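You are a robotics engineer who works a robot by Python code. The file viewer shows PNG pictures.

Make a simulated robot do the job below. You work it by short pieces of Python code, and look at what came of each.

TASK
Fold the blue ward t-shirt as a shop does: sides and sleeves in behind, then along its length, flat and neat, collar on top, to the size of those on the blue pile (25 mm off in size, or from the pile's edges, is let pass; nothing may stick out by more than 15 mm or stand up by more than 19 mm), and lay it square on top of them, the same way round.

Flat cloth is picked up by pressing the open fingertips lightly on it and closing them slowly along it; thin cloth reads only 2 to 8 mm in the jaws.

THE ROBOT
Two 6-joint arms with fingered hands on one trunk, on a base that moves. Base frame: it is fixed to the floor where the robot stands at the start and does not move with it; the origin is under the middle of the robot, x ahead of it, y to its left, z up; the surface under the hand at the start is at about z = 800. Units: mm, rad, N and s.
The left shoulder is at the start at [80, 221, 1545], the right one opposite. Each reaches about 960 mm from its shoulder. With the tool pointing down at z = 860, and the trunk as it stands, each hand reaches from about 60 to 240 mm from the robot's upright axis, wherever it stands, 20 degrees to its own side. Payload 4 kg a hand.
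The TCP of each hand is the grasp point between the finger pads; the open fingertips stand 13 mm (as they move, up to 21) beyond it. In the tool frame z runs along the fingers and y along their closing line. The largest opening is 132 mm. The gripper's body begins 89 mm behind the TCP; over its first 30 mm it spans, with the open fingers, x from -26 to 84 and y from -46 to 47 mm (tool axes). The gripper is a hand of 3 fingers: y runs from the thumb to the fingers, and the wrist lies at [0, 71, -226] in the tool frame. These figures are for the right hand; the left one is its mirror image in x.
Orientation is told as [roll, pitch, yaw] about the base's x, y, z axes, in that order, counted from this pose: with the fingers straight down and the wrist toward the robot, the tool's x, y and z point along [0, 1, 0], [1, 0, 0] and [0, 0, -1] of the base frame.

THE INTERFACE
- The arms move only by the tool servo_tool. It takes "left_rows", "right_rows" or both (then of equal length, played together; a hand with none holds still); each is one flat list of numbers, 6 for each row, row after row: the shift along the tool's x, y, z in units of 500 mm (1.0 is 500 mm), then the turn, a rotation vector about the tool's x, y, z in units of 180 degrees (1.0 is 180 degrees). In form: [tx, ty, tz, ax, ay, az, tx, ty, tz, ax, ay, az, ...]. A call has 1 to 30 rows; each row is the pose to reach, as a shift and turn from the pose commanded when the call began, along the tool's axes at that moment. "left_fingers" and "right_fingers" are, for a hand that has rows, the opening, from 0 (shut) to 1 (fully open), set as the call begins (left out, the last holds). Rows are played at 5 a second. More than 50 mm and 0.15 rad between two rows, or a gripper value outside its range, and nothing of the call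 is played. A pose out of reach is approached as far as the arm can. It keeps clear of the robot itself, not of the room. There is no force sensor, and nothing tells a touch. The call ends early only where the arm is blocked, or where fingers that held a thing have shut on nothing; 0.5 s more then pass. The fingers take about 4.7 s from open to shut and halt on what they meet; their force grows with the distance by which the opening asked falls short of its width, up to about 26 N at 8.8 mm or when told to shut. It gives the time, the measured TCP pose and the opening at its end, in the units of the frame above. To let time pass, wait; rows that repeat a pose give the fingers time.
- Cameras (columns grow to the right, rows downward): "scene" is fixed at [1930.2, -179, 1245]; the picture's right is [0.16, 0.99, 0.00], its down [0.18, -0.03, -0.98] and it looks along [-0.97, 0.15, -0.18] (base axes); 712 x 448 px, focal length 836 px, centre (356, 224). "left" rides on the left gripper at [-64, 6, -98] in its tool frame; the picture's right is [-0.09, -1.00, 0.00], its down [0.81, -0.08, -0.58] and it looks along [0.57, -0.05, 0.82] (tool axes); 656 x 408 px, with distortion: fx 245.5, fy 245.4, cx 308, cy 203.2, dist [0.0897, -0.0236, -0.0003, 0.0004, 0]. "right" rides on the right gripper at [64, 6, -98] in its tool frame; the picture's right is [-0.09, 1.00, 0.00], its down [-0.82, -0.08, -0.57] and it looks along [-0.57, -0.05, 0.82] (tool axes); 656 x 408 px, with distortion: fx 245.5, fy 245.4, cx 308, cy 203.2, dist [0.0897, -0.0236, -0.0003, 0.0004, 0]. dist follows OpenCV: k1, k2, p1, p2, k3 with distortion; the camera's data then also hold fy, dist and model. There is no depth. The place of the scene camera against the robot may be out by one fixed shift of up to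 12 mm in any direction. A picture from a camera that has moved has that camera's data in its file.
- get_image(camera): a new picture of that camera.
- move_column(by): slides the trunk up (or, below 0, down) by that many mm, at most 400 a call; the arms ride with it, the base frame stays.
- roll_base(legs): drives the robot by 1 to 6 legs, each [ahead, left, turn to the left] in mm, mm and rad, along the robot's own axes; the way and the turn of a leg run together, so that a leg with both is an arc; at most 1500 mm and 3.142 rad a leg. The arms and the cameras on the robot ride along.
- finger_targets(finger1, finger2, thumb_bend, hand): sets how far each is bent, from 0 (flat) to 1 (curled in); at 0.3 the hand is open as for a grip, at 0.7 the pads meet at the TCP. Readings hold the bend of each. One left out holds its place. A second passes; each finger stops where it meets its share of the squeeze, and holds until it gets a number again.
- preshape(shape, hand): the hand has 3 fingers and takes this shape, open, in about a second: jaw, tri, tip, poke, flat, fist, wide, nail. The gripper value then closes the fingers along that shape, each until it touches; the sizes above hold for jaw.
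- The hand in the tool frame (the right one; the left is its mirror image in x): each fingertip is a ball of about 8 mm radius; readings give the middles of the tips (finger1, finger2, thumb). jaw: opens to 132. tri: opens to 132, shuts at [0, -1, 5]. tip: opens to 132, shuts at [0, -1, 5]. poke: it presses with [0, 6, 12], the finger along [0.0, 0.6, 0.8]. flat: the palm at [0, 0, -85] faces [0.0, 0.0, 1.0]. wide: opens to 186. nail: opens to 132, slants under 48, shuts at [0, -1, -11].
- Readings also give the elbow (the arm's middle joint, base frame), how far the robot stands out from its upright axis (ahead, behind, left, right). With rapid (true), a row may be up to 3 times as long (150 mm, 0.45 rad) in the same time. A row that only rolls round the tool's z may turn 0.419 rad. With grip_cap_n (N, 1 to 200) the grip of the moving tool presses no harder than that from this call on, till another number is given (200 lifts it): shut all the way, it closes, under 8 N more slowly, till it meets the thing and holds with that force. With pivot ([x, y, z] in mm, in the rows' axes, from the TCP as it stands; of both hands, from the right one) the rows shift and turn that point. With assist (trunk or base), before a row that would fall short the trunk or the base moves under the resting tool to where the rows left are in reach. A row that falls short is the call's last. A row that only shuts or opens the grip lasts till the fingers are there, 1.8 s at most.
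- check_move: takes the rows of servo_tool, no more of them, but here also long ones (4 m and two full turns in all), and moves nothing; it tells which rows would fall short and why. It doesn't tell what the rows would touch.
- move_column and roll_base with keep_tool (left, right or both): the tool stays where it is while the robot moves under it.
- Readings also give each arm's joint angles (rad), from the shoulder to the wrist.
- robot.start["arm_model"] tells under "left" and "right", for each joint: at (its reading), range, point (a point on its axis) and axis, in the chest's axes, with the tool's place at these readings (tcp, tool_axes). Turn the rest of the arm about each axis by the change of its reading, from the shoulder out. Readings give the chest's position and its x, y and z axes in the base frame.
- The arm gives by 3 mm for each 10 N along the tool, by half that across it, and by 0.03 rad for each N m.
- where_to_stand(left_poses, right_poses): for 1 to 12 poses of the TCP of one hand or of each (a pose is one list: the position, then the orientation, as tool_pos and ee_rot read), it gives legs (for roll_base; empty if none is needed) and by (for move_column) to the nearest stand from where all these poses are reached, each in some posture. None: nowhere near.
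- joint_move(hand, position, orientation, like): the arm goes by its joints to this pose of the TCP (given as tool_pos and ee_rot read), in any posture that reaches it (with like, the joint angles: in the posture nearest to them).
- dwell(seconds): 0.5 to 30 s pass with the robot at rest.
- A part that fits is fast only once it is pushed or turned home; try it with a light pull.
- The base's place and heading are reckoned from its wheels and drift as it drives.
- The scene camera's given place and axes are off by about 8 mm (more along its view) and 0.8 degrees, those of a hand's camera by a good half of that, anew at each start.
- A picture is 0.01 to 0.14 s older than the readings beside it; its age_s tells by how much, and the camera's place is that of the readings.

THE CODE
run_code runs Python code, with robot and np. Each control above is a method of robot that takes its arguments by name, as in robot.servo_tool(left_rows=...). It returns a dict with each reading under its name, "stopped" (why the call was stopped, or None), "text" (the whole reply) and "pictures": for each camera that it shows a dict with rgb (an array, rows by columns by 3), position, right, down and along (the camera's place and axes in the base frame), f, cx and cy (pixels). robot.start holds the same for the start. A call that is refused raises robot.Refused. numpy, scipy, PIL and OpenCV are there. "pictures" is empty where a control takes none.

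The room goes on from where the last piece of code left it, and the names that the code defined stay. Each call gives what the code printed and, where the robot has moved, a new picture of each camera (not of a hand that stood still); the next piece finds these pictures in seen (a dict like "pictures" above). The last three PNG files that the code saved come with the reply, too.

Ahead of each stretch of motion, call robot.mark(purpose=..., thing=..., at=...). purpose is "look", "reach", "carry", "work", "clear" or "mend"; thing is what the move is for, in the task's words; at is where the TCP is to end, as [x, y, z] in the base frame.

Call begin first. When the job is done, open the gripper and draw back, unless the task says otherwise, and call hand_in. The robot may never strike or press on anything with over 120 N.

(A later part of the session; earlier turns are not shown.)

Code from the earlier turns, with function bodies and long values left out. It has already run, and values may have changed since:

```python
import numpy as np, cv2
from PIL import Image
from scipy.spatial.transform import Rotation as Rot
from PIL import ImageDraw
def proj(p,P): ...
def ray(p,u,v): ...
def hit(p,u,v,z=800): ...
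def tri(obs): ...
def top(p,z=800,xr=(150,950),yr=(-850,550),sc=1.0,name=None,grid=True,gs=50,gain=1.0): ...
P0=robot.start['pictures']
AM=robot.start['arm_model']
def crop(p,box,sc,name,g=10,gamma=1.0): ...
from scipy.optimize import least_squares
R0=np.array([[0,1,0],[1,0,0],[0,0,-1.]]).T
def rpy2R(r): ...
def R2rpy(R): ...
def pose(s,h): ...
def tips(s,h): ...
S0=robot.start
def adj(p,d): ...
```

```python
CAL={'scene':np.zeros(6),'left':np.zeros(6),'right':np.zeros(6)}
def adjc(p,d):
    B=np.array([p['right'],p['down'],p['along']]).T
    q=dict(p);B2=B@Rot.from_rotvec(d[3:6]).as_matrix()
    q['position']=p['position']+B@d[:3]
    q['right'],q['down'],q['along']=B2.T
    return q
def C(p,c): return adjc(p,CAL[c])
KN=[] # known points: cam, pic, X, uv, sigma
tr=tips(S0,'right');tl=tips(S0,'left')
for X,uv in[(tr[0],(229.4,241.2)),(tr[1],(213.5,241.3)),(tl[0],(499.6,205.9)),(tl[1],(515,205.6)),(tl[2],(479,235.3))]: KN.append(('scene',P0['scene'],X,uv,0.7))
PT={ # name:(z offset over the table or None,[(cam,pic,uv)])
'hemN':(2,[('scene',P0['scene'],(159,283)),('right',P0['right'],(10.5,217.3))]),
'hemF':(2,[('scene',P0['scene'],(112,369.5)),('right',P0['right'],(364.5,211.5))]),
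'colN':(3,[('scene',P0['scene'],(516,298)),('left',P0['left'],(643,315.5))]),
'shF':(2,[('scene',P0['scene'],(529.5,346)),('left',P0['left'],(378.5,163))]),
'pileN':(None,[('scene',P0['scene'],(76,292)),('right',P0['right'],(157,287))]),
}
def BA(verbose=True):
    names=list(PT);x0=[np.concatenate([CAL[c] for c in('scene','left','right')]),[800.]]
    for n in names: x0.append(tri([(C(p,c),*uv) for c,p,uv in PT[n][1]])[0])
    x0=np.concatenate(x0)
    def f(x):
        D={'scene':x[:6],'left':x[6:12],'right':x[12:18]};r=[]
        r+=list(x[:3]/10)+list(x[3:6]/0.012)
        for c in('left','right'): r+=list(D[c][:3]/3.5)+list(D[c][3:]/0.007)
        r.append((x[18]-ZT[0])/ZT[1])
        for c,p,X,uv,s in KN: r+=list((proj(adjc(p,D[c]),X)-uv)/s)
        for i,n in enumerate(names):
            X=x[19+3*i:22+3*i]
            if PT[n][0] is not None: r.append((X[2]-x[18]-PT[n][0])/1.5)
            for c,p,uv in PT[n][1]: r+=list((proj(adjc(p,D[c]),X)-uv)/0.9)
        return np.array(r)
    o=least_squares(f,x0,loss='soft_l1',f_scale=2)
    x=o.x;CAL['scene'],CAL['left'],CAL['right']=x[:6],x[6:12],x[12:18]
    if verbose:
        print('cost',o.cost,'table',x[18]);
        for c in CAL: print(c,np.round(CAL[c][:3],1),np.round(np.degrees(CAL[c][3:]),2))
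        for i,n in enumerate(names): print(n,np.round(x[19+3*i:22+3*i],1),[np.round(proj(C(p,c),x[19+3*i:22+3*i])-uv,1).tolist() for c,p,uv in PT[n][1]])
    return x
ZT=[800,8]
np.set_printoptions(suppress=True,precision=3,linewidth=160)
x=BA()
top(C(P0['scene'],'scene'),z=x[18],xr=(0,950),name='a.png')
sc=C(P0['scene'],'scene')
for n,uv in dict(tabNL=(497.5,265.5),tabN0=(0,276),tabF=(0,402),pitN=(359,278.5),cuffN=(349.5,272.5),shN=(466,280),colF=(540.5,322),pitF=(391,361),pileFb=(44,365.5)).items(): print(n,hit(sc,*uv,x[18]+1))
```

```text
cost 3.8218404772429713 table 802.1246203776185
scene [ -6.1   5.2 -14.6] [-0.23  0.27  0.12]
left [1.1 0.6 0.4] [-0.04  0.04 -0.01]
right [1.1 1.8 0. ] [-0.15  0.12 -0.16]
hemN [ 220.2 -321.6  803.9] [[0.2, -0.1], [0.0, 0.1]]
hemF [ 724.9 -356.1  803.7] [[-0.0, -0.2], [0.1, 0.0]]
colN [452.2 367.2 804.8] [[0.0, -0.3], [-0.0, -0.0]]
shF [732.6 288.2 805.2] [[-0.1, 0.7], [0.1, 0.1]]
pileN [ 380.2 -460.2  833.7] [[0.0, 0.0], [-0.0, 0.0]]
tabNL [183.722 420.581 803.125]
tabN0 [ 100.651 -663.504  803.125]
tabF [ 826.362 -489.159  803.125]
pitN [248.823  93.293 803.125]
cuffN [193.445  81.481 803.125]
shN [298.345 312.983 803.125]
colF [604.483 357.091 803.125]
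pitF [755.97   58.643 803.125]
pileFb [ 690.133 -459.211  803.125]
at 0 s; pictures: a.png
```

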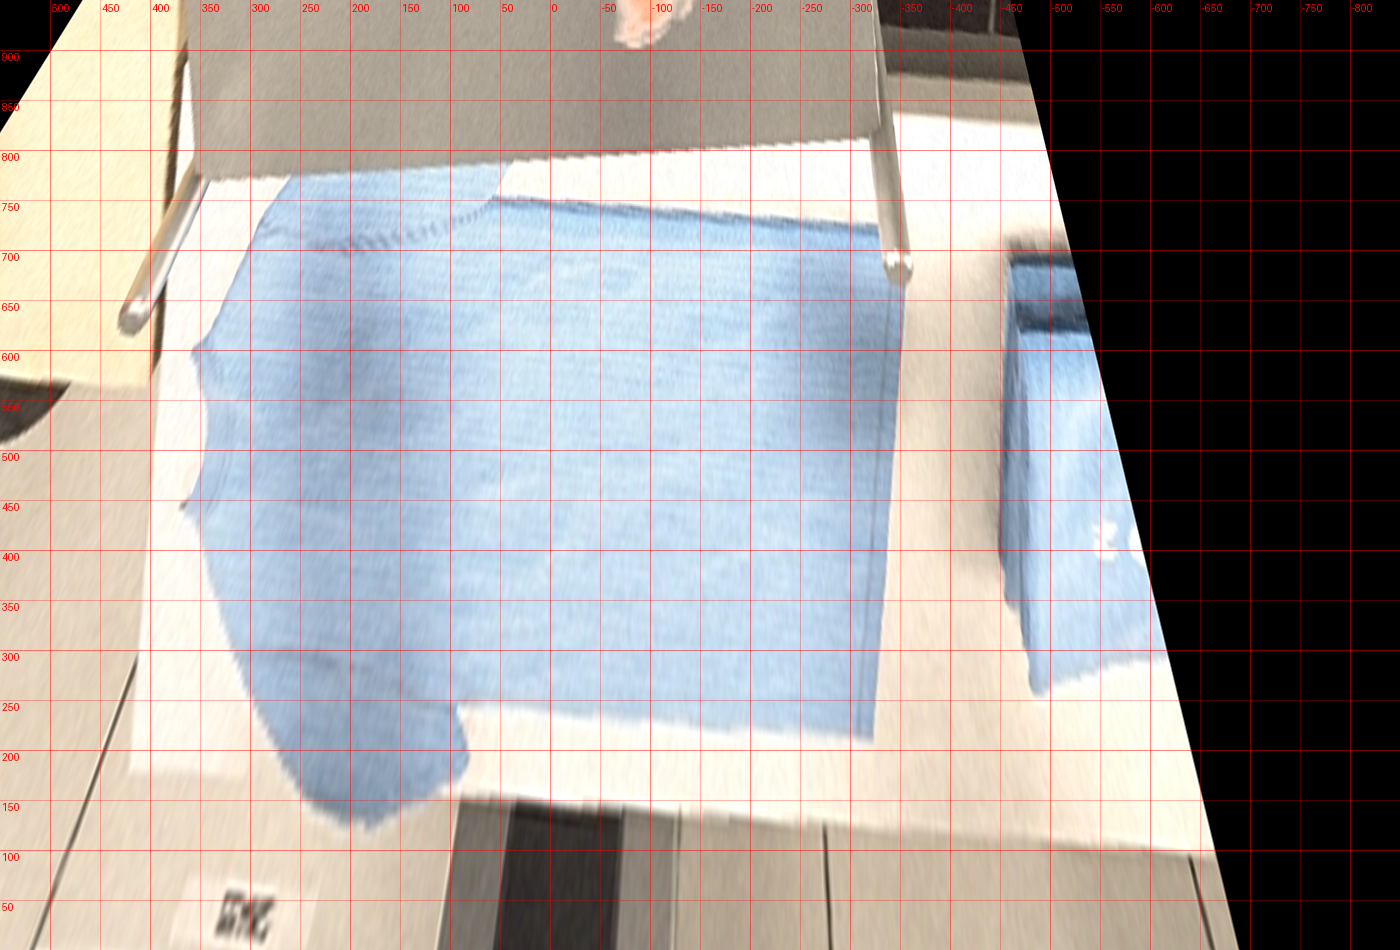

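```python
top(C(P0['right'],'right'),z=832,xr=(300,800),yr=(-850,-350),sc=2,name='a.png',gain=0.85)
def fk(h,q,chest=(np.array([5.9,0.2,1544.4]),np.array(S0['chest axes']).T),full=False):
    m=AM[h];R=np.eye(3);t=np.zeros(3);pts=[]
    for i in range(7):
        a=np.array(m['axis'][i]);p=np.array(m['point'][i])
        pts.append(R@p+t)
        if i==2: continue
        a=a/np.linalg.norm(a)
        Ri=cv2.Rodrigues(a*(q[i]-m['at'][i]))[0]
        t=R@(p-Ri@p)+t;R=R@Ri
    P=R@np.array(m['tcp'])+t;T=R@np.array(m['tool_axes']).T
    c,Rc=chest
    if full: return Rc@P+c,Rc@T,np.array(pts)@Rc.T+c
    return Rc@P+c,Rc@T
for h in('left','right'): print(fk(h,S0[h+'_joint angles'],full=True),pose(S0,h))
IDX=[0,1,3,4,5,6]
def ik(h,P,R,q0,chest):
    rg=np.array(AM[h]['range'])[IDX]
    def f(x):
        q=np.zeros(7);q[IDX]=x;p,T=fk(h,q,chest)
        return np.concatenate([p-P,200*cv2.Rodrigues(T@R.T)[0].ravel()])
    x0=np.clip(np.array(q0)[IDX],rg[:,0]+1e-3,rg[:,1]-1e-3)
    o=least_squares(f,x0,bounds=(rg[:,0],rg[:,1]),max_nfev=40)
    q=np.zeros(7);q[IDX]=o.x
    return q,np.linalg.norm(o.fun),np.min(np.minimum(o.x-rg[:,0],rg[:,1]-o.x))
def chest(dz=0,dx=0,dy=0,th=0): return (np.array([5.9+dx,0.2+dy,1544.4+dz]),Rot.from_euler('z',th).as_matrix())
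for dz in(0,-100,-200,-300):
  for pitch in(0,-0.3,-0.6):
    out=[]
    for X in(150,250,350,450,550,650,750,850):
        q,e,mg=ik('left',np.array([X,250,815.]),rpy2R([0,pitch,0]),S0['left_joint angles'],chest(dz))
        out.append(f'{X}:{e:.0f}/{mg:.2f}')
    print(dz,pitch,out)
```

```text
(array([ 724.156,  220.888, 1016.48 ]), array([[ 0.   ,  0.877,  0.481],
       [ 1.   ,  0.   , -0.   ],
       [-0.   ,  0.481, -0.877]]), array([[  79.996,  220.91 , 1648.198],
       [  80.002,  220.9  , 1544.596],
       [ 147.031,  220.856, 1454.219],
       [ 334.062,  220.84 , 1266.248],
       [ 445.525,  220.879, 1234.756],
       [ 677.789,  220.86 , 1248.332],
       [ 664.023,  220.901, 1179.603]])) (array([ 728.5,  221.4, 1013.8]), array([[ 0.   ,  0.878,  0.479],
       [ 1.   ,  0.   ,  0.   ],
       [ 0.   ,  0.479, -0.878]]))
(array([ 651.081, -189.726, 1000.099]), array([[-0.001,  1.   ,  0.001],
       [ 1.   ,  0.001, -0.001],
       [-0.001,  0.001, -1.   ]]), array([[  79.995, -220.79 , 1648.142],
       [  80.002, -220.8  , 1544.541],
       [ 168.757, -216.432, 1475.628],
       [ 399.191, -205.152, 1344.716],
       [ 496.17 , -200.377, 1281.578],
       [ 721.67 , -189.294, 1225.694],
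       [ 676.634, -189.382, 1172.09 ]])) (array([ 655. , -190. ,  997.2]), array([[-0.   ,  1.   , -0.004],
       [ 1.   , -0.   , -0.002],
       [-0.002, -0.004, -1.   ]]))
0 0 ['150:0/0.13', '250:0/0.04', '350:0/0.01', '450:0/0.09', '550:13/0.18', '650:66/0.18', '750:123/0.18', '850:186/0.18']
0 -0.3 ['150:0/0.44', '250:0/0.36', '350:0/0.29', '450:0/0.28', '550:0/0.39', '650:26/0.18', '750:86/0.18', '850:152/0.18']
0 -0.6 ['150:0/0.26', '250:0/0.52', '350:0/0.66', '450:0/0.61', '550:0/0.64', '650:0/0.51', '750:55/0.18', '850:125/0.18']
-100 0 ['150:18/0.00', '250:40/0.00', '350:53/0.00', '450:53/0.00', '550:21/0.00', '650:25/0.18', '750:83/0.18', '850:145/0.18']
-100 -0.3 ['150:0/0.29', '250:0/0.10', '350:0/0.00', '450:3/0.00', '550:0/0.04', '650:0/0.24', '750:41/0.18', '850:107/0.18']
-100 -0.6 ['150:0/0.21', '250:0/0.41', '350:0/0.38', '450:0/0.31', '550:0/0.32', '650:0/0.42', '750:3/0.18', '850:73/0.18']
-200 0 ['150:48/0.00', '250:78/0.00', '350:97/0.00', '450:104/0.00', '550:97/0.00', '650:7/0.00', '750:52/0.18', '850:115/0.18']
-200 -0.3 ['150:0/0.04', '250:24/0.00', '350:43/0.00', '450:51/0.00', '550:47/0.00', '650:21/0.00', '750:8/0.18', '850:73/0.18']
-200 -0.6 ['150:0/0.08', '250:0/0.13', '350:0/0.09', '450:0/0.02', '550:0/0.03', '650:0/0.12', '750:0/0.31', '850:33/0.18']
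-300 0 ['150:94/0.00', '250:114/0.00', '350:136/0.00', '450:148/0.00', '550:147/0.00', '650:37/0.00', '750:31/0.02', '850:94/0.18']
-300 -0.3 ['150:73/0.00', '250:69/0.00', '350:82/0.00', '450:94/0.00', '550:94/0.00', '650:78/0.00', '750:7/0.00', '850:50/0.18']
-300 -0.6 ['150:64/0.00', '250:47/0.00', '350:28/0.00', '450:40/0.00', '550:40/0.00', '650:27/0.00', '750:0/0.04', '850:7/0.18']
at 0 s; pictures: a.png
```

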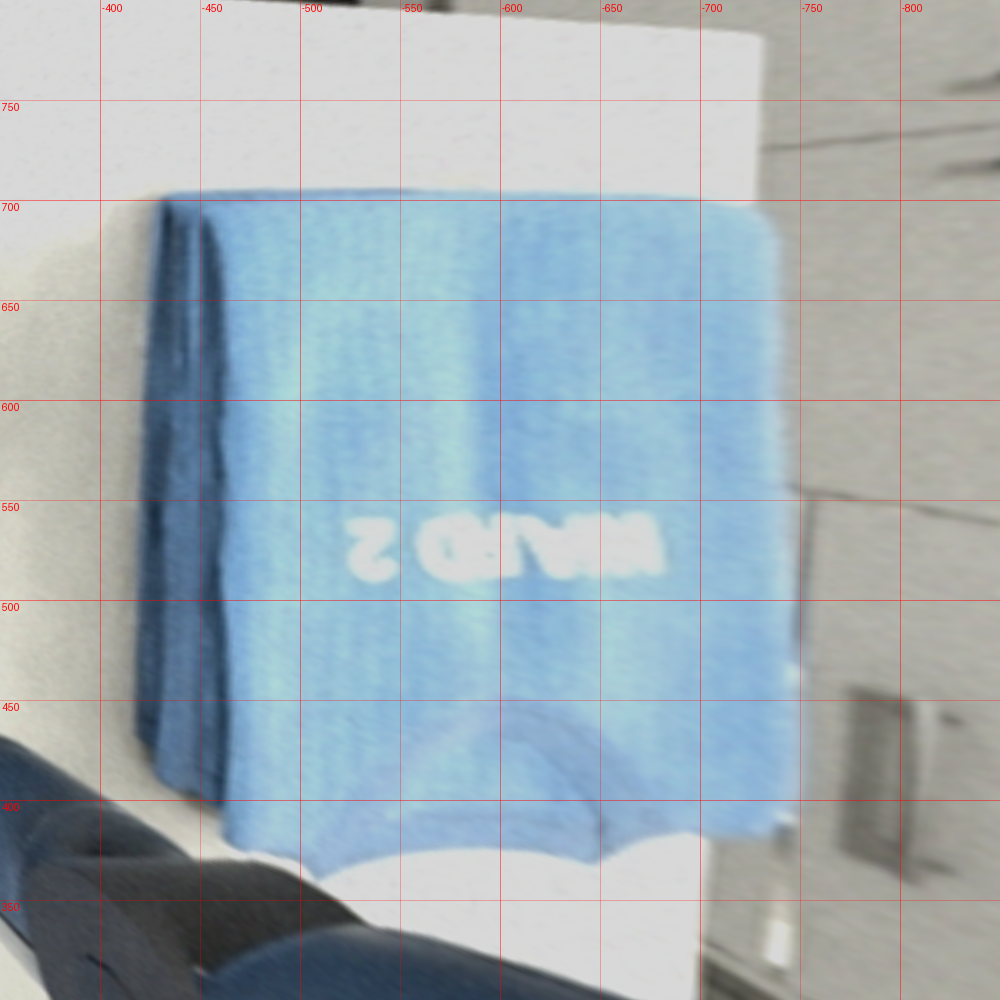

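```python
# closed-form IK (spherical wrist), with the model's small offset to the told TCP taken out
def rot(a,t): return cv2.Rodrigues(np.asarray(a,float)/np.linalg.norm(a)*t)[0]
WR=np.array([0,70.6,-225.6])
def ikall(h,P,R,ch):
    c,Rc=ch;m=AM[h]
    Pl=Rc.T@(P-c)-np.array([4.2,0,-2.8]);Rl=Rc.T@R
    W=Pl+Rl@WR
    sh=np.array(m['point'][1]);el=np.array(m['point'][3]);wr=np.array(m['point'][5])
    a=np.linalg.norm(el-sh);b=np.linalg.norm(wr-el)
    d=W-sh;az=np.arctan2(d[1],d[0]);rh=np.hypot(d[0],d[1]);D=np.linalg.norm(d)
    if D>a+b-0.01: return []
    def elev(v): return np.arctan2(v[2],np.hypot(v[0],v[1]))
    e1=elev(el-sh);e2=elev(wr-el);az0=np.arctan2((wr-sh)[1],(wr-sh)[0])
    A=np.arccos(np.clip((a*a+D*D-b*b)/(2*a*D),-1,1));B=np.arccos(np.clip((b*b+D*D-a*a)/(2*b*D),-1,1))
    E=np.arctan2(d[2],rh);u=E-A;f=E+B
    q=np.array(m['at'],float);sg=1 if h=='left' else -1
    q[0]+=sg*(az-az0);q[1]+=u-e1;q[3]+=(f-u)-(e2-e1)
    ax=[np.array(v) for v in m['axis']]
    R3=rot(ax[0],q[0]-m['at'][0])@rot(ax[1],q[1]-m['at'][1])@rot(ax[3],q[3]-m['at'][3])
    T0=np.array(m['tool_axes']).T
    # zero the wrist
    Z=rot(ax[4],-m['at'][4])@rot(ax[5],-m['at'][5])
    a4=ax[4]/np.linalg.norm(ax[4]);a5=rot(ax[4],-m['at'][4])@ax[5];a5-=a4*(a4@a5);a5/=np.linalg.norm(a5)
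    s6=np.sign((Z@ax[6])@a4)
    Tz=Z@rot(ax[6],-m['at'][6])@T0
    M=R3.T@Rl@Tz.T;Bm=np.array([a4,a5,np.cross(a4,a5)]).T
    e=Rot.from_matrix(Bm.T@M@Bm).as_euler('XYX')
    out=[];rg=np.array(m['range'])
    wrap=lambda x:(x+np.pi)%(2*np.pi)-np.pi
    for ee in((wrap(e[0]+np.pi),-e[1],wrap(e[2]+np.pi)),e):
        qq=q.copy();qq[4],qq[5],qq[6]=ee[0],ee[1],s6*ee[2]
        out.append((qq,np.min(np.minimum(qq-rg[:,0],rg[:,1]-qq)[IDX])))
    return out
for h in('left','right'): print(ikall(h,*pose(S0,h),(np.array(S0['chest position']),np.array(S0['chest axes']).T)),S0[h+'_joint angles'])
import warnings;warnings.simplefilter('ignore')
for dz in(0,-100,-200,-300):
  for yaw in(0,45,90,135,160,-45,-90,-135,-160):
    out=''
    for X in range(150,900,50):
        o=ikall('left',np.array([X,150,820.]),rpy2R([0,0,np.radians(yaw)]),chest(dz))
        out+=(f'{o[0][1]:6.2f}' if o else '     -')
    print(f'{dz:5d}{yaw:5d}',out)
```

```text
[(array([ 0.001,  0.641,  0.   ,  0.987, -0.   , -1.827, -0.001]), np.float64(0.17995201974676833)), (array([0.001, 0.641, 0.   , 0.987, 3.141, 1.827, 3.141]), np.float64(-0.2790880404278582))] [0.0, 0.639, 0.0, 0.99, 0.0, -1.826, 0.0]
[(array([-0.049,  0.921,  0.   ,  0.396,  0.033, -2.019,  0.053]), np.float64(-0.011435656026662855)), (array([-0.049,  0.921,  0.   ,  0.396, -3.108,  2.019, -3.089]), np.float64(-0.24608753779073833))] [-0.049, 0.911, 0.0, 0.417, 0.033, -2.025, 0.052]
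    0    0   0.16  0.08  0.03  0.01 -0.00  0.02  0.06  0.16     -     -     -     -     -     -     -
    0   45   0.39  0.32  0.26  0.23  0.21  0.21  0.24  0.30  0.41     -     -     -     -     -     -
    0   90   0.42  0.54  0.65  0.66  0.63  0.62  0.63  0.65  0.71  0.41     -     -     -     -     -
    0  135   0.22  0.43  0.54  0.66  0.78  0.86  0.87  0.88  0.92  0.85  0.41     -     -     -     -
    0  160   0.29  0.43  0.04 -0.05  0.07  0.13  0.18  0.21  0.25  0.30  0.39     -     -     -     -
    0  -45   0.07  0.04  0.03  0.03  0.04  0.07  0.12  0.21     -     -     -     -     -     -     -
    0  -90   0.15  0.20  0.25  0.29  0.33  0.37  0.41  0.47  0.57     -     -     -     -     -     -
    0 -135   0.37  0.55  0.66  0.75  0.82  0.86  0.89  0.93  0.99  0.75     -     -     -     -     -
    0 -160   0.29  0.52  0.59  0.68  0.79  0.87  0.80  0.76  0.74  0.76  0.52     -     -     -     -
 -100    0  -0.09 -0.18 -0.24 -0.28 -0.30 -0.29 -0.27 -0.21 -0.13  0.05     -     -     -     -     -
 -100   45   0.18  0.09  0.02 -0.02 -0.04 -0.05 -0.04 -0.01  0.05  0.15     -     -     -     -     -
 -100   90   0.30  0.43  0.49  0.44  0.41  0.40  0.40  0.41  0.44  0.50  0.59     -     -     -     -
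 -100  135   0.11  0.31  0.43  0.49  0.57  0.66  0.68  0.69  0.71  0.74  0.78  0.75     -     -     -
 -100  160   0.25  0.30 -0.00 -0.08  0.02  0.07  0.10  0.13  0.15  0.17  0.20  0.25  0.27     -     -
 -100  -45  -0.19 -0.23 -0.25 -0.25 -0.24 -0.22 -0.18 -0.13 -0.05  0.09     -     -     -     -     -
 -100  -90  -0.10 -0.04  0.01  0.06  0.09  0.13  0.17  0.21  0.27  0.35  0.49     -     -     -     -
 -100 -135   0.15  0.34  0.48  0.55  0.60  0.63  0.66  0.69  0.73  0.79  0.87  0.64     -     -     -
 -100 -160   0.29  0.41  0.45  0.50  0.57  0.66  0.62  0.58  0.55  0.54  0.55  0.59     -     -     -
 -200    0  -0.35 -0.46 -0.53 -0.57 -0.58 -0.58 -0.55 -0.50 -0.43 -0.33 -0.15     -     -     -     -
 -200   45  -0.04 -0.15 -0.22 -0.26 -0.28 -0.28 -0.27 -0.24 -0.20 -0.13 -0.02     -     -     -     -
 -200   90   0.08  0.12  0.19  0.22  0.19  0.18  0.18  0.19  0.22  0.27  0.33  0.44     -     -     -
 -200  135   0.06  0.08  0.13  0.19  0.28  0.38  0.50  0.55  0.57  0.59  0.62  0.67  0.74     -     -
 -200  160   0.07  0.08 -0.03 -0.09 -0.01  0.03  0.05  0.08  0.09  0.11  0.13  0.16  0.20  0.28     -
 -200  -45  -0.48 -0.52 -0.53 -0.53 -0.51 -0.48 -0.44 -0.39 -0.32 -0.23 -0.09     -     -     -     -
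 -200  -90  -0.37 -0.29 -0.23 -0.18 -0.14 -0.10 -0.05 -0.01  0.05  0.12  0.21  0.34     -     -     -
 -200 -135  -0.07  0.13  0.19  0.26  0.34  0.39  0.42  0.46  0.50  0.55  0.62  0.71  0.72     -     -
 -200 -160   0.10  0.11  0.15  0.21  0.29  0.38  0.49  0.45  0.43  0.42  0.42  0.44  0.47  0.27     -
 -300    0  -0.65 -0.76 -0.83 -0.86 -0.87 -0.85 -0.82 -0.76 -0.69 -0.60 -0.47 -0.19     -     -     -
 -300   45  -0.30 -0.40 -0.46 -0.49 -0.50 -0.49 -0.47 -0.44 -0.40 -0.34 -0.25 -0.11     -     -     -
 -300   90  -0.21 -0.15 -0.06 -0.03 -0.05 -0.05 -0.04 -0.01  0.02  0.07  0.14  0.22  0.35     -     -
 -300  135  -0.24 -0.21 -0.15 -0.06  0.04  0.16  0.30  0.36  0.39  0.44  0.50  0.55  0.60  0.69     -
 -300  160  -0.23 -0.21 -0.16 -0.10 -0.04 -0.01  0.01  0.03  0.05  0.07  0.09  0.11  0.13  0.17     -
 -300  -45  -0.83 -0.86 -0.84 -0.80 -0.76 -0.72 -0.67 -0.61 -0.54 -0.46 -0.35 -0.17     -     -     -
 -300  -90  -0.68 -0.56 -0.47 -0.41 -0.35 -0.30 -0.25 -0.20 -0.14 -0.07  0.01  0.11  0.28     -     -
 -300 -135  -0.34 -0.13 -0.06  0.02  0.10  0.14  0.18  0.22  0.27  0.33  0.40  0.48  0.59  0.60     -
 -300 -160  -0.18 -0.16 -0.11 -0.04  0.05  0.16  0.29  0.34  0.33  0.33  0.33  0.34  0.37  0.41     -
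at 0 s; pictures: none, as the robot has not moved
```

```python
O=np.array([472.5,-338.9]);TH=np.radians(-4.4)
ES=np.array([-np.sin(TH),np.cos(TH)]);EW=np.array([np.cos(TH),np.sin(TH)])
def SW(s,w,z): return np.array([*(O+s*ES+w*EW),z])
def toSW(P): d=np.asarray(P)[:2]-O; return np.array([d@ES,d@EW])
print('post',tri([(C(P0['scene'],'scene'),579.5,325),(C(P0['left'],'left'),212,146)]))
def OR(yaw,tilt=0,az=None):
    # upright hand turned by yaw (deg); fingers then tilted by tilt (deg) toward base azimuth az (deg)
    R=rpy2R([0,0,np.radians(yaw)])
    if tilt:
        a=np.radians(az); R=rot([np.sin(a),-np.cos(a),0],np.radians(tilt))@R
    return R
def show(h,P,R,ch):
    o=ikall(h,np.array(P,float),R,ch)
    if not o: print(h,np.round(P),'out');return
    q,m=o[0];pts=fk(h,q,ch,True)[2]
    print(h,np.round(P),'q',np.round(q[IDX],2),'m %.2f'%m,'el',np.round(pts[3]),'wr',np.round(pts[5]))
for dz in(-250,-280,-310): 
    show('left',SW(520,316,820),OR(-172),chest(dz));show('right',SW(25,217,820),OR(-178),chest(dz))
print()
for dz in(-100,0):
  for t in(0,30,45):
    show('left',SW(520,-36,825),OR(-168,t,-4),chest(dz));show('right',SW(25,63,825),OR(-175,t,-4),chest(dz))
print()
for dz in(0,-60):
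    show('left',SW(520,-316,820),OR(-172),chest(dz));show('right',SW(25,-217,820),OR(-184),chest(dz))
    for t in(0,30,45):
        show('left',SW(520,36,825),OR(-172,t,176),chest(dz));show('right',SW(25,-63,825),OR(-178,t,176),chest(dz))
```

```text
post (array([916.203, 286.874, 898.659]), [array([ 0.4, -0.3]), array([ 0.3, -0.5])])
left [827. 155. 820.] q [-0.11  1.11  0.23 -0.26 -0.68 -2.75] m 0.20 el [ 431.  182. 1162.] wr [ 753.  146. 1048.]
right [ 691. -331.  820.] q [ 0.21  0.49  1.39  0.17 -1.2   2.89] m 0.11 el [ 286. -264.  982.] wr [ 616. -333. 1048.]
left [827. 155. 820.] q [-0.11  1.    0.54 -0.21 -0.87 -2.81] m 0.19 el [ 414.  183. 1095.] wr [ 753.  146. 1048.]
right [ 691. -331.  820.] q [ 0.21  0.51  1.44  0.16 -1.27  2.91] m 0.09 el [ 292. -265.  956.] wr [ 616. -333. 1048.]
left [827. 155. 820.] q [-0.11  0.98  0.66 -0.19 -0.98 -2.84] m 0.16 el [ 411.  184. 1059.] wr [ 753.  146. 1048.]
right [ 691. -331.  820.] q [ 0.21  0.53  1.49  0.16 -1.35  2.92] m 0.08 el [ 299. -266.  932.] wr [ 616. -333. 1048.]

left [476. 182. 825.] q [-0.16 -0.15  1.78 -0.28 -0.99 -2.69] m 0.31 el [  64.  224. 1068.] wr [ 403.  168. 1053.]
right [ 537. -319.  825.] q [ 0.27  0.04  1.59  0.27 -0.98  2.71] m 0.29 el [ 131. -234. 1072.] wr [ 463. -325. 1053.]
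left [476. 182. 825.] q [-0.21 -0.39  1.79 -0.98 -0.37 -1.93] m 0.76 el [ -24.  243. 1083.] wr [300. 175. 989.]
right [ 537. -319.  825.] q [ 0.33 -0.21  1.65  0.97 -0.42  1.99] m 0.92 el [  44. -208. 1070.] wr [ 360. -317.  988.]
left [476. 182. 825.] q [-0.23 -0.43  1.66 -2.13 -0.4  -0.73] m 0.72 el [ -38.  249. 1088.] wr [264. 178. 939.]
right [ 537. -319.  825.] q [ 0.37 -0.25  1.53  1.99 -0.44  0.96] m 0.87 el [  28. -200. 1072.] wr [ 324. -315.  938.]
left [476. 182. 825.] q [-0.16 -0.1   1.43 -0.37 -0.71 -2.57] m 0.43 el [  83.  221. 1168.] wr [ 403.  168. 1053.]
right [ 537. -319.  825.] q [ 0.27  0.1   1.22  0.36 -0.68  2.58] m 0.42 el [ 152. -240. 1175.] wr [ 463. -324. 1053.]
left [476. 182. 825.] q [-0.21 -0.28  1.39 -1.8  -0.31 -1.06] m 0.87 el [  15.  235. 1174.] wr [300. 175. 989.]
right [ 537. -319.  825.] q [ 0.33 -0.1   1.23  1.74 -0.35  1.17] m 1.05 el [  82. -221. 1168.] wr [ 360. -317.  988.]
left [476. 182. 825.] q [-0.23 -0.27  1.2  -2.53 -0.62 -0.29] m 0.33 el [  18.  236. 1173.] wr [264. 178. 939.]
right [ 537. -319.  825.] q [ 0.37 -0.09  1.04  2.44 -0.64  0.44] m 0.42 el [  85. -222. 1168.] wr [ 324. -314.  938.]

left [197. 204. 820.] q [-0.56 -0.76  1.83 -0.76 -0.64 -1.92] m 0.39 el [-115.  343. 1247.] wr [ 123.  195. 1048.]
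right [ 258. -297.  820.] q [ 0.61 -0.59  1.78  0.58 -0.64  2.23] m 0.56 el [ -65. -119. 1212.] wr [ 184. -291. 1048.]
left [548. 177. 825.] q [-0.14  0.1   1.21 -0.29 -0.66 -2.7 ] m 0.31 el [ 155.  211. 1176.] wr [ 474.  167. 1053.]
right [ 412. -309.  825.] q [ 0.34 -0.24  1.57  0.37 -0.7   2.56] m 0.44 el [  32. -203. 1171.] wr [ 337. -311. 1053.]
left [548. 177. 825.] q [-0.12  0.56  0.52 -0.18 -0.94 -2.83] m 0.18 el [ 312.  193. 1249.] wr [ 596.  159. 1058.]
right [ 412. -309.  825.] q [ 0.26  0.08  1.26  0.1  -1.18  2.84] m 0.17 el [ 145. -238. 1174.] wr [ 459. -320. 1058.]
left [548. 177. 825.] out
right [ 412. -309.  825.] q [ 0.23  0.29  0.91  0.05 -1.3   2.88] m 0.12 el [ 220. -254. 1196.] wr [ 517. -324. 1037.]
left [197. 204. 820.] q [-0.56 -0.85  2.04 -0.65 -0.74 -2.06] m 0.31 el [-136.  356. 1207.] wr [ 123.  195. 1048.]
right [ 258. -297.  820.] q [ 0.61 -0.66  1.99  0.49 -0.77  2.35] m 0.49 el [ -83. -107. 1164.] wr [ 184. -291. 1048.]
left [548. 177. 825.] q [-0.14  0.05  1.45 -0.24 -0.84 -2.77] m 0.23 el [ 138.  213. 1113.] wr [ 474.  167. 1053.]
right [ 412. -309.  825.] q [ 0.34 -0.28  1.78  0.31 -0.87  2.64] m 0.36 el [  18. -198. 1114.] wr [ 337. -311. 1053.]
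left [548. 177. 825.] q [-0.12  0.43  0.95 -0.15 -1.23 -2.88] m 0.12 el [ 270.  198. 1160.] wr [ 596.  159. 1058.]
right [ 412. -309.  825.] q [ 0.26  0.03  1.49  0.1  -1.37  2.86] m 0.15 el [ 130. -234. 1111.] wr [ 459. -320. 1058.]
left [548. 177. 825.] out
right [ 412. -309.  825.] q [ 0.23  0.21  1.21  0.05 -1.52  2.9 ] m 0.11 el [ 193. -247. 1126.] wr [ 517. -324. 1037.]
at 0 s; pictures: none, as the robot has not moved
```

```python
from scipy.spatial.transform import Slerp
ST=dict(S0);CMD={h:pose(S0,h) for h in('left','right')};LOG=[]
def curch(): return (np.array(ST['chest position'],float),np.array(ST['chest axes']).T)
def rows_of(h,path):
    p,R=CMD[h];o=[]
    for P,Q in path: o+=list(R.T@(np.asarray(P)-p)/500)+list(Rot.from_matrix(R.T@Q).as_rotvec()/np.pi)
    return [float(v) for v in o]
def steps(h,path):
    a=[CMD[h]]+list(path)
    return max(np.linalg.norm(np.asarray(a[i+1][0])-a[i][0]) for i in range(len(path))),max(Rot.from_matrix(a[i][1].T@a[i+1][1]).magnitude() for i in range(len(path)))
def audit(L=None,R=None,ch=None,every=0,cm=True):
    kw={}
    for h,path in(('left',L),('right',R)):
        if path is None: continue
        ms=[];qs=[]
        for i,(P,Q) in enumerate(path):
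            o=ikall(h,np.asarray(P,float),Q,ch or curch());ms.append(o[0][1] if o else -9)
            if o: qs.append(o[0][0])
            if every and(i%every==0 or i==len(path)-1): show(h,P,Q,ch or curch())
        print(h,len(path),'step %.1f %.3f'%steps(h,path),'min margin %.2f at %d'%(min(ms),np.argmin(ms)),'max dq %.2f'%(np.abs(np.diff(qs,axis=0)).max() if len(qs)>1 else 0))
        kw[h+'_rows']=rows_of(h,path)
    if cm and ch is None: print(robot.check_move(**kw)['text'][:900])
def note(r,quiet=False):
    global ST
    ST={**ST,**{k:v for k,v in r.items() if k!='pictures'}};LOG.append(ST)
    if quiet: return
    print('t',r.get('time'),'stopped',r['stopped'],'chest',ST['chest position'],'base',ST['robot x, y, heading'])
    for h in('left','right'):
        p,R=pose(ST,h)
        print(' ',h,p,'err',np.round(p-CMD[h][0],1),np.round(Rot.from_matrix(R@CMD[h][1].T).as_rotvec(),3),'w',ST[h+'_gripper_width'],'tips',np.round(np.array(ST[h+'_fingertips'])[:,1:],1).tolist(),'low',np.round(tips(ST,h)[:,2]-8,1))
def go(L=None,R=None,lf=None,rf=None,quiet=False,**kw):
    if L is not None:
        kw['left_rows']=rows_of('left',L)
        if lf is not None: kw['left_fingers']=lf/132
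    if R is not None:
        kw['right_rows']=rows_of('right',R)
        if rf is not None: kw['right_fingers']=rf/132
    r=robot.servo_tool(**kw)
    if L is not None: CMD['left']=(np.array(L[-1][0],float),L[-1][1])
    if R is not None: CMD['right']=(np.array(R[-1][0],float),R[-1][1])
    note(r,quiet);return r
def sync():
    for h in CMD: CMD[h]=pose(ST,h)
def col(by,keep=None):
    z0=ST['chest position'][2]
    r=robot.move_column(by=by,**({'keep_tool':keep} if keep else {}))
    note(r,True);sync();note(r);return r
def ease(n,k=0.5):
    t=np.arange(1,n+1)/n; return (1-k)*t+k*(3*t*t-2*t**3)
def line(h,P,R=None,n=6,k=0.5,frm=None):
    p,Q=frm or CMD[h];R=Q if R is None else R
    sl=Slerp([0,1],Rot.from_matrix([Q,R]))
    return [(p+(np.asarray(P,float)-p)*t,sl(min(t,1)).as_matrix()) for t in ease(n,k)]
from scipy.interpolate import PchipInterpolator as PCH
def keys(K,n,az=0,k=0.3,ts=None):
    K=np.array(K,float);f=PCH(np.linspace(0,1,len(K)) if ts is None else ts,K)
    return [(v[:3],OR(v[3],v[4],az if len(v)<6 else v[5])) for v in f(ease(n,k))]
L1=keys([(728.5,221.4,1013.8,0,28.6),(735,205,1025,-55,28.6)],9)
R1=keys([(655,-190,997.2,0,0),(670,-310,1015,-30,8)],9)
audit(L1,R1,every=4)
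L2=keys([(735,205,1025,-55,28.6),(760,185,1070,-115,18),(810,158,1130,-172,0)],22,k=.2)
R2=keys([(670,-310,1015,-30,8),(680,-322,1065,-105,5),(691,-331,1130,-178,0)],22,k=.2)
sv=dict(CMD);CMD['left']=L1[-1];CMD['right']=R1[-1];audit(L2,R2,every=5,cm=False);CMD.update(sv)
print(robot.check_move(left_rows=rows_of('left',L1+L2[::2]+[L2[-1]]),right_rows=rows_of('right',R1+R2[::2]+[R2[-1]]))['text'])
```

```text
left [ 729.  220. 1015.] q [-0.01  0.64  0.99 -0.05 -1.83 -0.07] m 0.18 el [ 335.  218. 1267.] wr [ 679.  214. 1249.]
left [ 732.  212. 1020.] q [-0.08  0.63  1.01 -0.33 -1.78 -0.42] m 0.23 el [ 330.  202. 1263.] wr [ 673.  176. 1250.]
left [ 735.  205. 1025.] q [-0.13  0.59  1.07 -0.56 -1.67 -0.74] m 0.34 el [ 317.  191. 1253.] wr [ 658.  147. 1245.]
left 9 step 2.7 0.122 min margin 0.18 at 0 max dq 0.10
right [ 656. -201.  999.] q [-0.03  0.88  0.49  0.05 -2.05  0.08] m -0.04 el [ 393. -213. 1334.] wr [ 720. -204. 1228.]
right [ 663. -258. 1007.] q [ 0.09  0.8   0.68  0.16 -2.08  0.23] m -0.08 el [ 373. -248. 1309.] wr [ 709. -278. 1240.]
right [ 670. -310. 1015.] q [ 0.2   0.76  0.77  0.26 -2.06  0.36] m -0.05 el [ 361. -278. 1300.] wr [ 695. -345. 1250.]
right 9 step 15.6 0.069 min margin -0.08 at 4 max dq 0.06
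right hand would fall short: row 2, 3, 4, 5, 6, 7, 8, 9 (row 2: joint 5 at its end (1 is at the shoulder); short by 13.0 mm and 0.052 rad; no clear posture reaches the last pose from here; it does with the base 424.0 mm ahead and -424.0 to the left; it does with the tool turned by [0.07, -0.244, 0.017] rad about the base axes; with assist the robot looks for a place from which the rows are in reach)
left fingertips at the last pose, as now bent (base frame): [[765.0, 137.0, 1037.0], [782.0, 151.0, 1047.0], [698.0, 266.0, 1002.0]]
right fingertips at the last pose, as now bent (base frame): [[737.0, -337.0, 1022.0], [725.0, -358.0, 1020.0], [603.0, -273.0, 1004.0]]
left [ 736.  204. 1028.] q [-0.13  0.58  1.08 -0.6  -1.65 -0.81] m 0.36 el [ 316.  189. 1253.] wr [ 657.  143. 1247.]
left [ 745.  196. 1046.] q [-0.16  0.58  1.11 -0.75 -1.5  -1.2 ] m 0.51 el [ 314.  182. 1252.] wr [ 654.  125. 1257.]
left [ 760.  185. 1070.] q [-0.17  0.6   1.15 -0.75 -1.3  -1.69] m 0.71 el [ 319.  180. 1256.] wr [ 658.  121. 1278.]
left [ 781.  173. 1097.] q [-0.15  0.68  1.1  -0.55 -1.13 -2.24] m 0.76 el [ 342.  181. 1277.] wr [ 681.  131. 1312.]
left [ 805.  160. 1125.] q [-0.12  0.85  0.9  -0.24 -1.07 -2.77] m 0.23 el [ 385.  185. 1326.] wr [ 726.  145. 1351.]
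left [ 810.  158. 1130.] q [-0.11  0.89  0.84 -0.18 -1.06 -2.86] m 0.14 el [ 394.  186. 1340.] wr [ 736.  148. 1358.]
left 22 step 7.9 0.105 min margin 0.14 at 21 max dq 0.11
right [ 671. -311. 1018.] q [ 0.21  0.76  0.79  0.32 -2.05  0.46] m -0.04 el [ 359. -281. 1298.] wr [ 693. -352. 1252.]
right [ 675. -317. 1039.] q [ 0.27  0.69  0.96  0.62 -1.94  1.03] m 0.07 el [ 338. -291. 1279.] wr [ 670. -382. 1269.]
right [ 680. -322. 1065.] q [ 0.29  0.59  1.19  0.73 -1.69  1.63] m 0.32 el [ 310. -291. 1255.] wr [ 638. -390. 1291.]
right [ 685. -327. 1095.] q [ 0.27  0.53  1.39  0.57 -1.44  2.24] m 0.57 el [ 293. -281. 1239.] wr [ 615. -371. 1320.]
right [ 690. -330. 1125.] q [ 0.22  0.53  1.49  0.23 -1.34  2.82] m 0.18 el [ 297. -269. 1240.] wr [ 614. -339. 1352.]
right [ 691. -331. 1130.] q [ 0.21  0.54  1.49  0.16 -1.35  2.92] m 0.08 el [ 299. -267. 1242.] wr [ 616. -333. 1358.]
right 22 step 6.3 0.129 min margin -0.04 at 0 max dq 0.12
right hand would fall short: row 2, 3, 4, 5, 6, 7, 8, 9, 10, 11 (row 2: joint 5 at its end (1 is at the shoulder); short by 13.0 mm and 0.052 rad; another posture of the arm reaches the last pose; with assist the robot looks for a place from which the rows are in reach)
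left fingertips at the last pose, as now bent (base frame): [[733.0, 159.0, 1126.0], [737.0, 136.0, 1126.0], [883.0, 168.0, 1127.0]]
right fingertips at the last pose, as now bent (base frame): [[614.0, -346.0, 1127.0], [613.0, -322.0, 1127.0], [762.0, -329.0, 1128.0]]
at 0 s; pictures: scene
```

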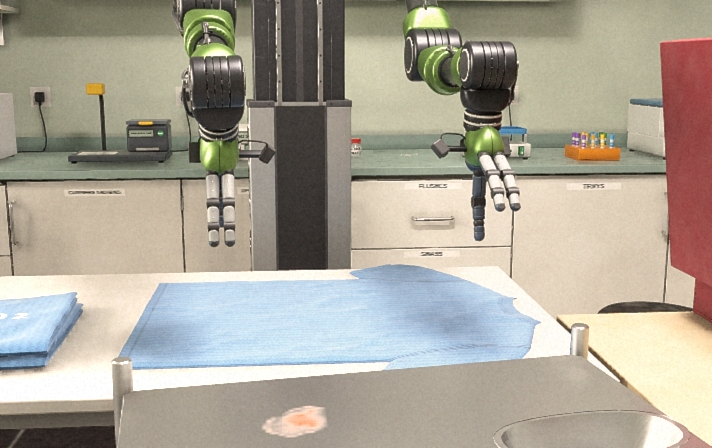

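```python
R1=keys([(655,-190,997.2,0,0),(675,-255,1000,-13,11),(690,-315,1008,-30,17)],9,az=-10)
audit(L1,R1)
chk=robot.check_move(left_rows=rows_of('left',L1),right_rows=rows_of('right',R1))
if 'fall short:' not in chk['text']:
    robot.mark(purpose='reach',thing='far side of the blue t-shirt (hem corner and sleeve)',at=[691,-331,820])
    r=go(L1,R1,lf=85,rf=110)
```

```text
left 9 step 2.7 0.122 min margin 0.18 at 0 max dq 0.10
right 9 step 16.6 0.076 min margin -0.05 at 1 max dq 0.10
right hand would fall short: row 1, 2, 3, 4, 5 (row 1: joint 5 at its end (1 is at the shoulder); short by 8.0 mm and 0.035 rad; another posture of the arm reaches the last pose; with assist the robot looks for a place from which the rows are in reach)
left fingertips at the last pose, as now bent (base frame): [[765.0, 137.0, 1037.0], [782.0, 151.0, 1047.0], [698.0, 266.0, 1002.0]]
right fingertips at the last pose, as now bent (base frame): [[755.0, -341.0, 1027.0], [743.0, -362.0, 1024.0], [626.0, -278.0, 985.0]]
at 0 s; pictures: scene
```

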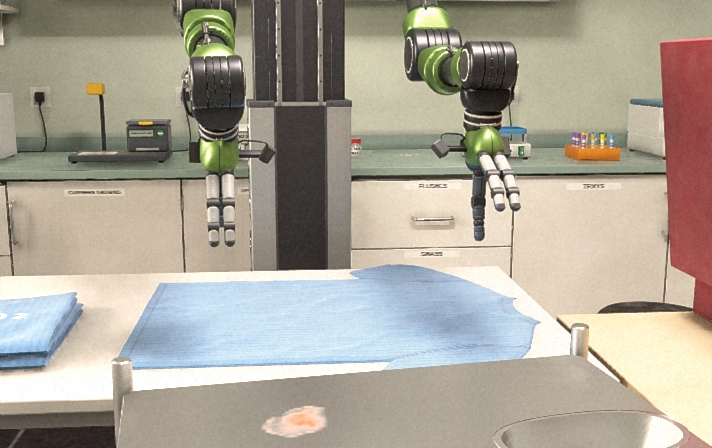

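```python
R1=keys([(655,-190,997.2,0,0),(700,-250,996,-13,10),(712,-310,1004,-30,15)],9,az=-10)
audit(L1,R1,every=2)
def okmove(L=None,R=None):
    kw={}
    if L is not None: kw['left_rows']=rows_of('left',L)
    if R is not None: kw['right_rows']=rows_of('right',R)
    t=robot.check_move(**kw)['text']
    if 'would fall short' in t: print(t);return False
    return True
if okmove(L1,R1):
    robot.mark(purpose='reach',thing='far side of the blue t-shirt (hem corner and sleeve)',at=[691,-331,820])
    r=go(L1,R1,lf=85,rf=110)
```

```text
left [ 729.  220. 1015.] q [-0.01  0.64  0.99 -0.05 -1.83 -0.07] m 0.18 el [ 335.  218. 1267.] wr [ 679.  214. 1249.]
left [ 731.  216. 1017.] q [-0.04  0.64  0.99 -0.19 -1.82 -0.24] m 0.19 el [ 334.  210. 1266.] wr [ 678.  196. 1250.]
left [ 732.  212. 1020.] q [-0.08  0.63  1.01 -0.33 -1.78 -0.42] m 0.23 el [ 330.  202. 1263.] wr [ 673.  176. 1250.]
left [ 734.  208. 1023.] q [-0.11  0.61  1.04 -0.47 -1.73 -0.6 ] m 0.28 el [ 324.  195. 1258.] wr [ 666.  159. 1248.]
left [ 735.  205. 1025.] q [-0.13  0.59  1.07 -0.56 -1.67 -0.74] m 0.34 el [ 317.  191. 1253.] wr [ 658.  147. 1245.]
left 9 step 2.7 0.122 min margin 0.18 at 0 max dq 0.10
right [ 666. -201.  997.] q [-0.03  0.92  0.4   0.04 -1.98  0.07] m 0.02 el [ 401. -211. 1348.] wr [ 724. -202. 1228.]
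right [ 688. -227.  996.] q [ 0.02  0.94  0.37  0.06 -1.89  0.12] m 0.12 el [ 406. -226. 1355.] wr [ 727. -232. 1231.]
right [ 702. -258.  996.] q [ 0.07  0.91  0.45  0.11 -1.85  0.18] m 0.15 el [ 398. -244. 1344.] wr [ 723. -268. 1234.]
right [ 710. -287. 1000.] q [ 0.13  0.87  0.54  0.17 -1.84  0.26] m 0.16 el [ 388. -261. 1332.] wr [ 717. -305. 1238.]
right [ 712. -310. 1004.] q [ 0.18  0.84  0.6   0.23 -1.84  0.33] m 0.16 el [ 380. -275. 1323.] wr [ 709. -335. 1242.]
right 9 step 18.0 0.075 min margin 0.02 at 0 max dq 0.05
every row is in reach
left fingertips at the last pose, as now bent (base frame): [[765.0, 137.0, 1037.0], [782.0, 151.0, 1047.0], [698.0, 266.0, 1002.0]]
right fingertips at the last pose, as now bent (base frame): [[777.0, -337.0, 1020.0], [766.0, -357.0, 1018.0], [647.0, -273.0, 984.0]]
t 3.6 stopped None chest [5.6, -0.7, 1544.4] base [1.1, 0.1, -0.001]
  left [ 733.8  204.9 1025.8] err [-1.2 -0.1  0.8] [ 0.001 -0.001  0.003] w 84.0 tips [[49.5, 4.8], [49.8, 4.8], [-51.1, 4.3]] low [1022.5 1032.   999.8]
  right [ 708.5 -309.6 1006.4] err [-3.5  0.4  2.4] [ 0.004 -0.003  0.002] w 111.2 tips [[63.2, 5.3], [63.1, 4.9], [-64.5, 4.8]] low [1009.7 1007.9  978.1]
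at 4 s; pictures: scene, right, left
```

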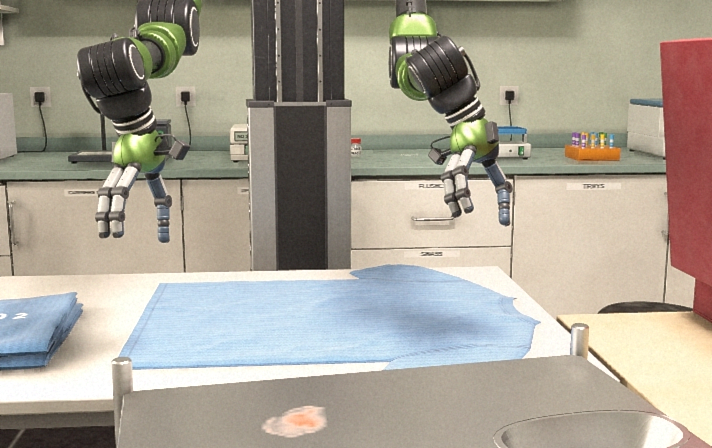

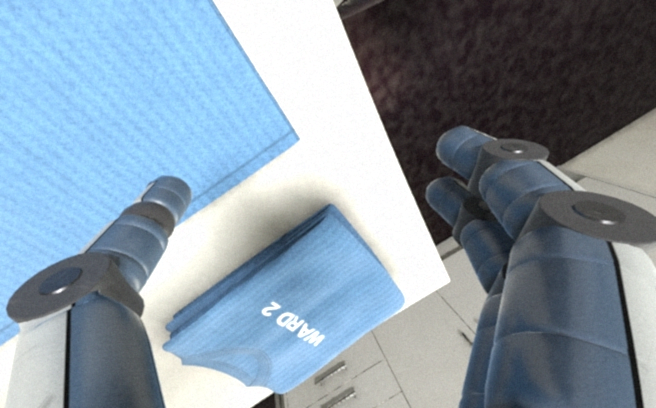

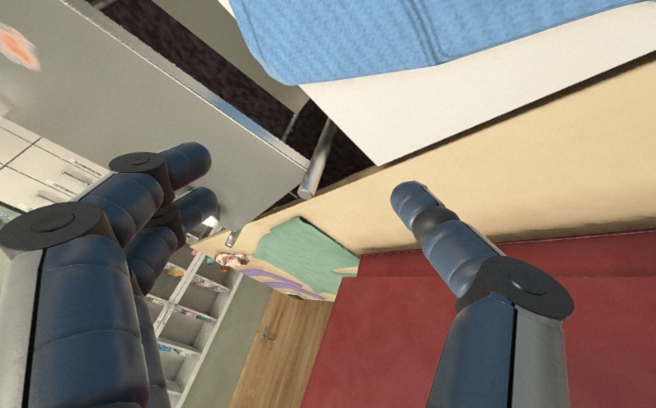

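```python
P1=dict(seen);S1=dict(ST)
print(ST['chest axes'],ST['right_joint angles'],ST['left_joint angles'])
crop(P1['right'],(150,110,470,408),4,'a.png',20)
crop(P1['left'],(220,0,480,220),5,'b.png',20)
crop(P1['scene'],(80,170,540,260),3,'c.png',20)
print(proj(C(P1['scene'],'scene'),tips(ST,'right')),proj(C(P1['scene'],'scene'),tips(ST,'left')))
```

```text
[[1.0, 0.0, -0.0036], [0.0, 1.0, 0.0004], [0.0036, -0.0004, 1.0]] [0.18, 0.812, 0.0, 0.667, 0.234, -1.871, 0.333] [-0.126, 0.581, 0.0, 1.082, -0.559, -1.67, -0.742]
[[118.186 232.485]
 [104.436 232.634]
 [163.842 237.605]] [[456.359 211.619]
 [468.706 206.951]
 [503.447 219.695]]
at 4 s; pictures: a.png, b.png, c.png
```

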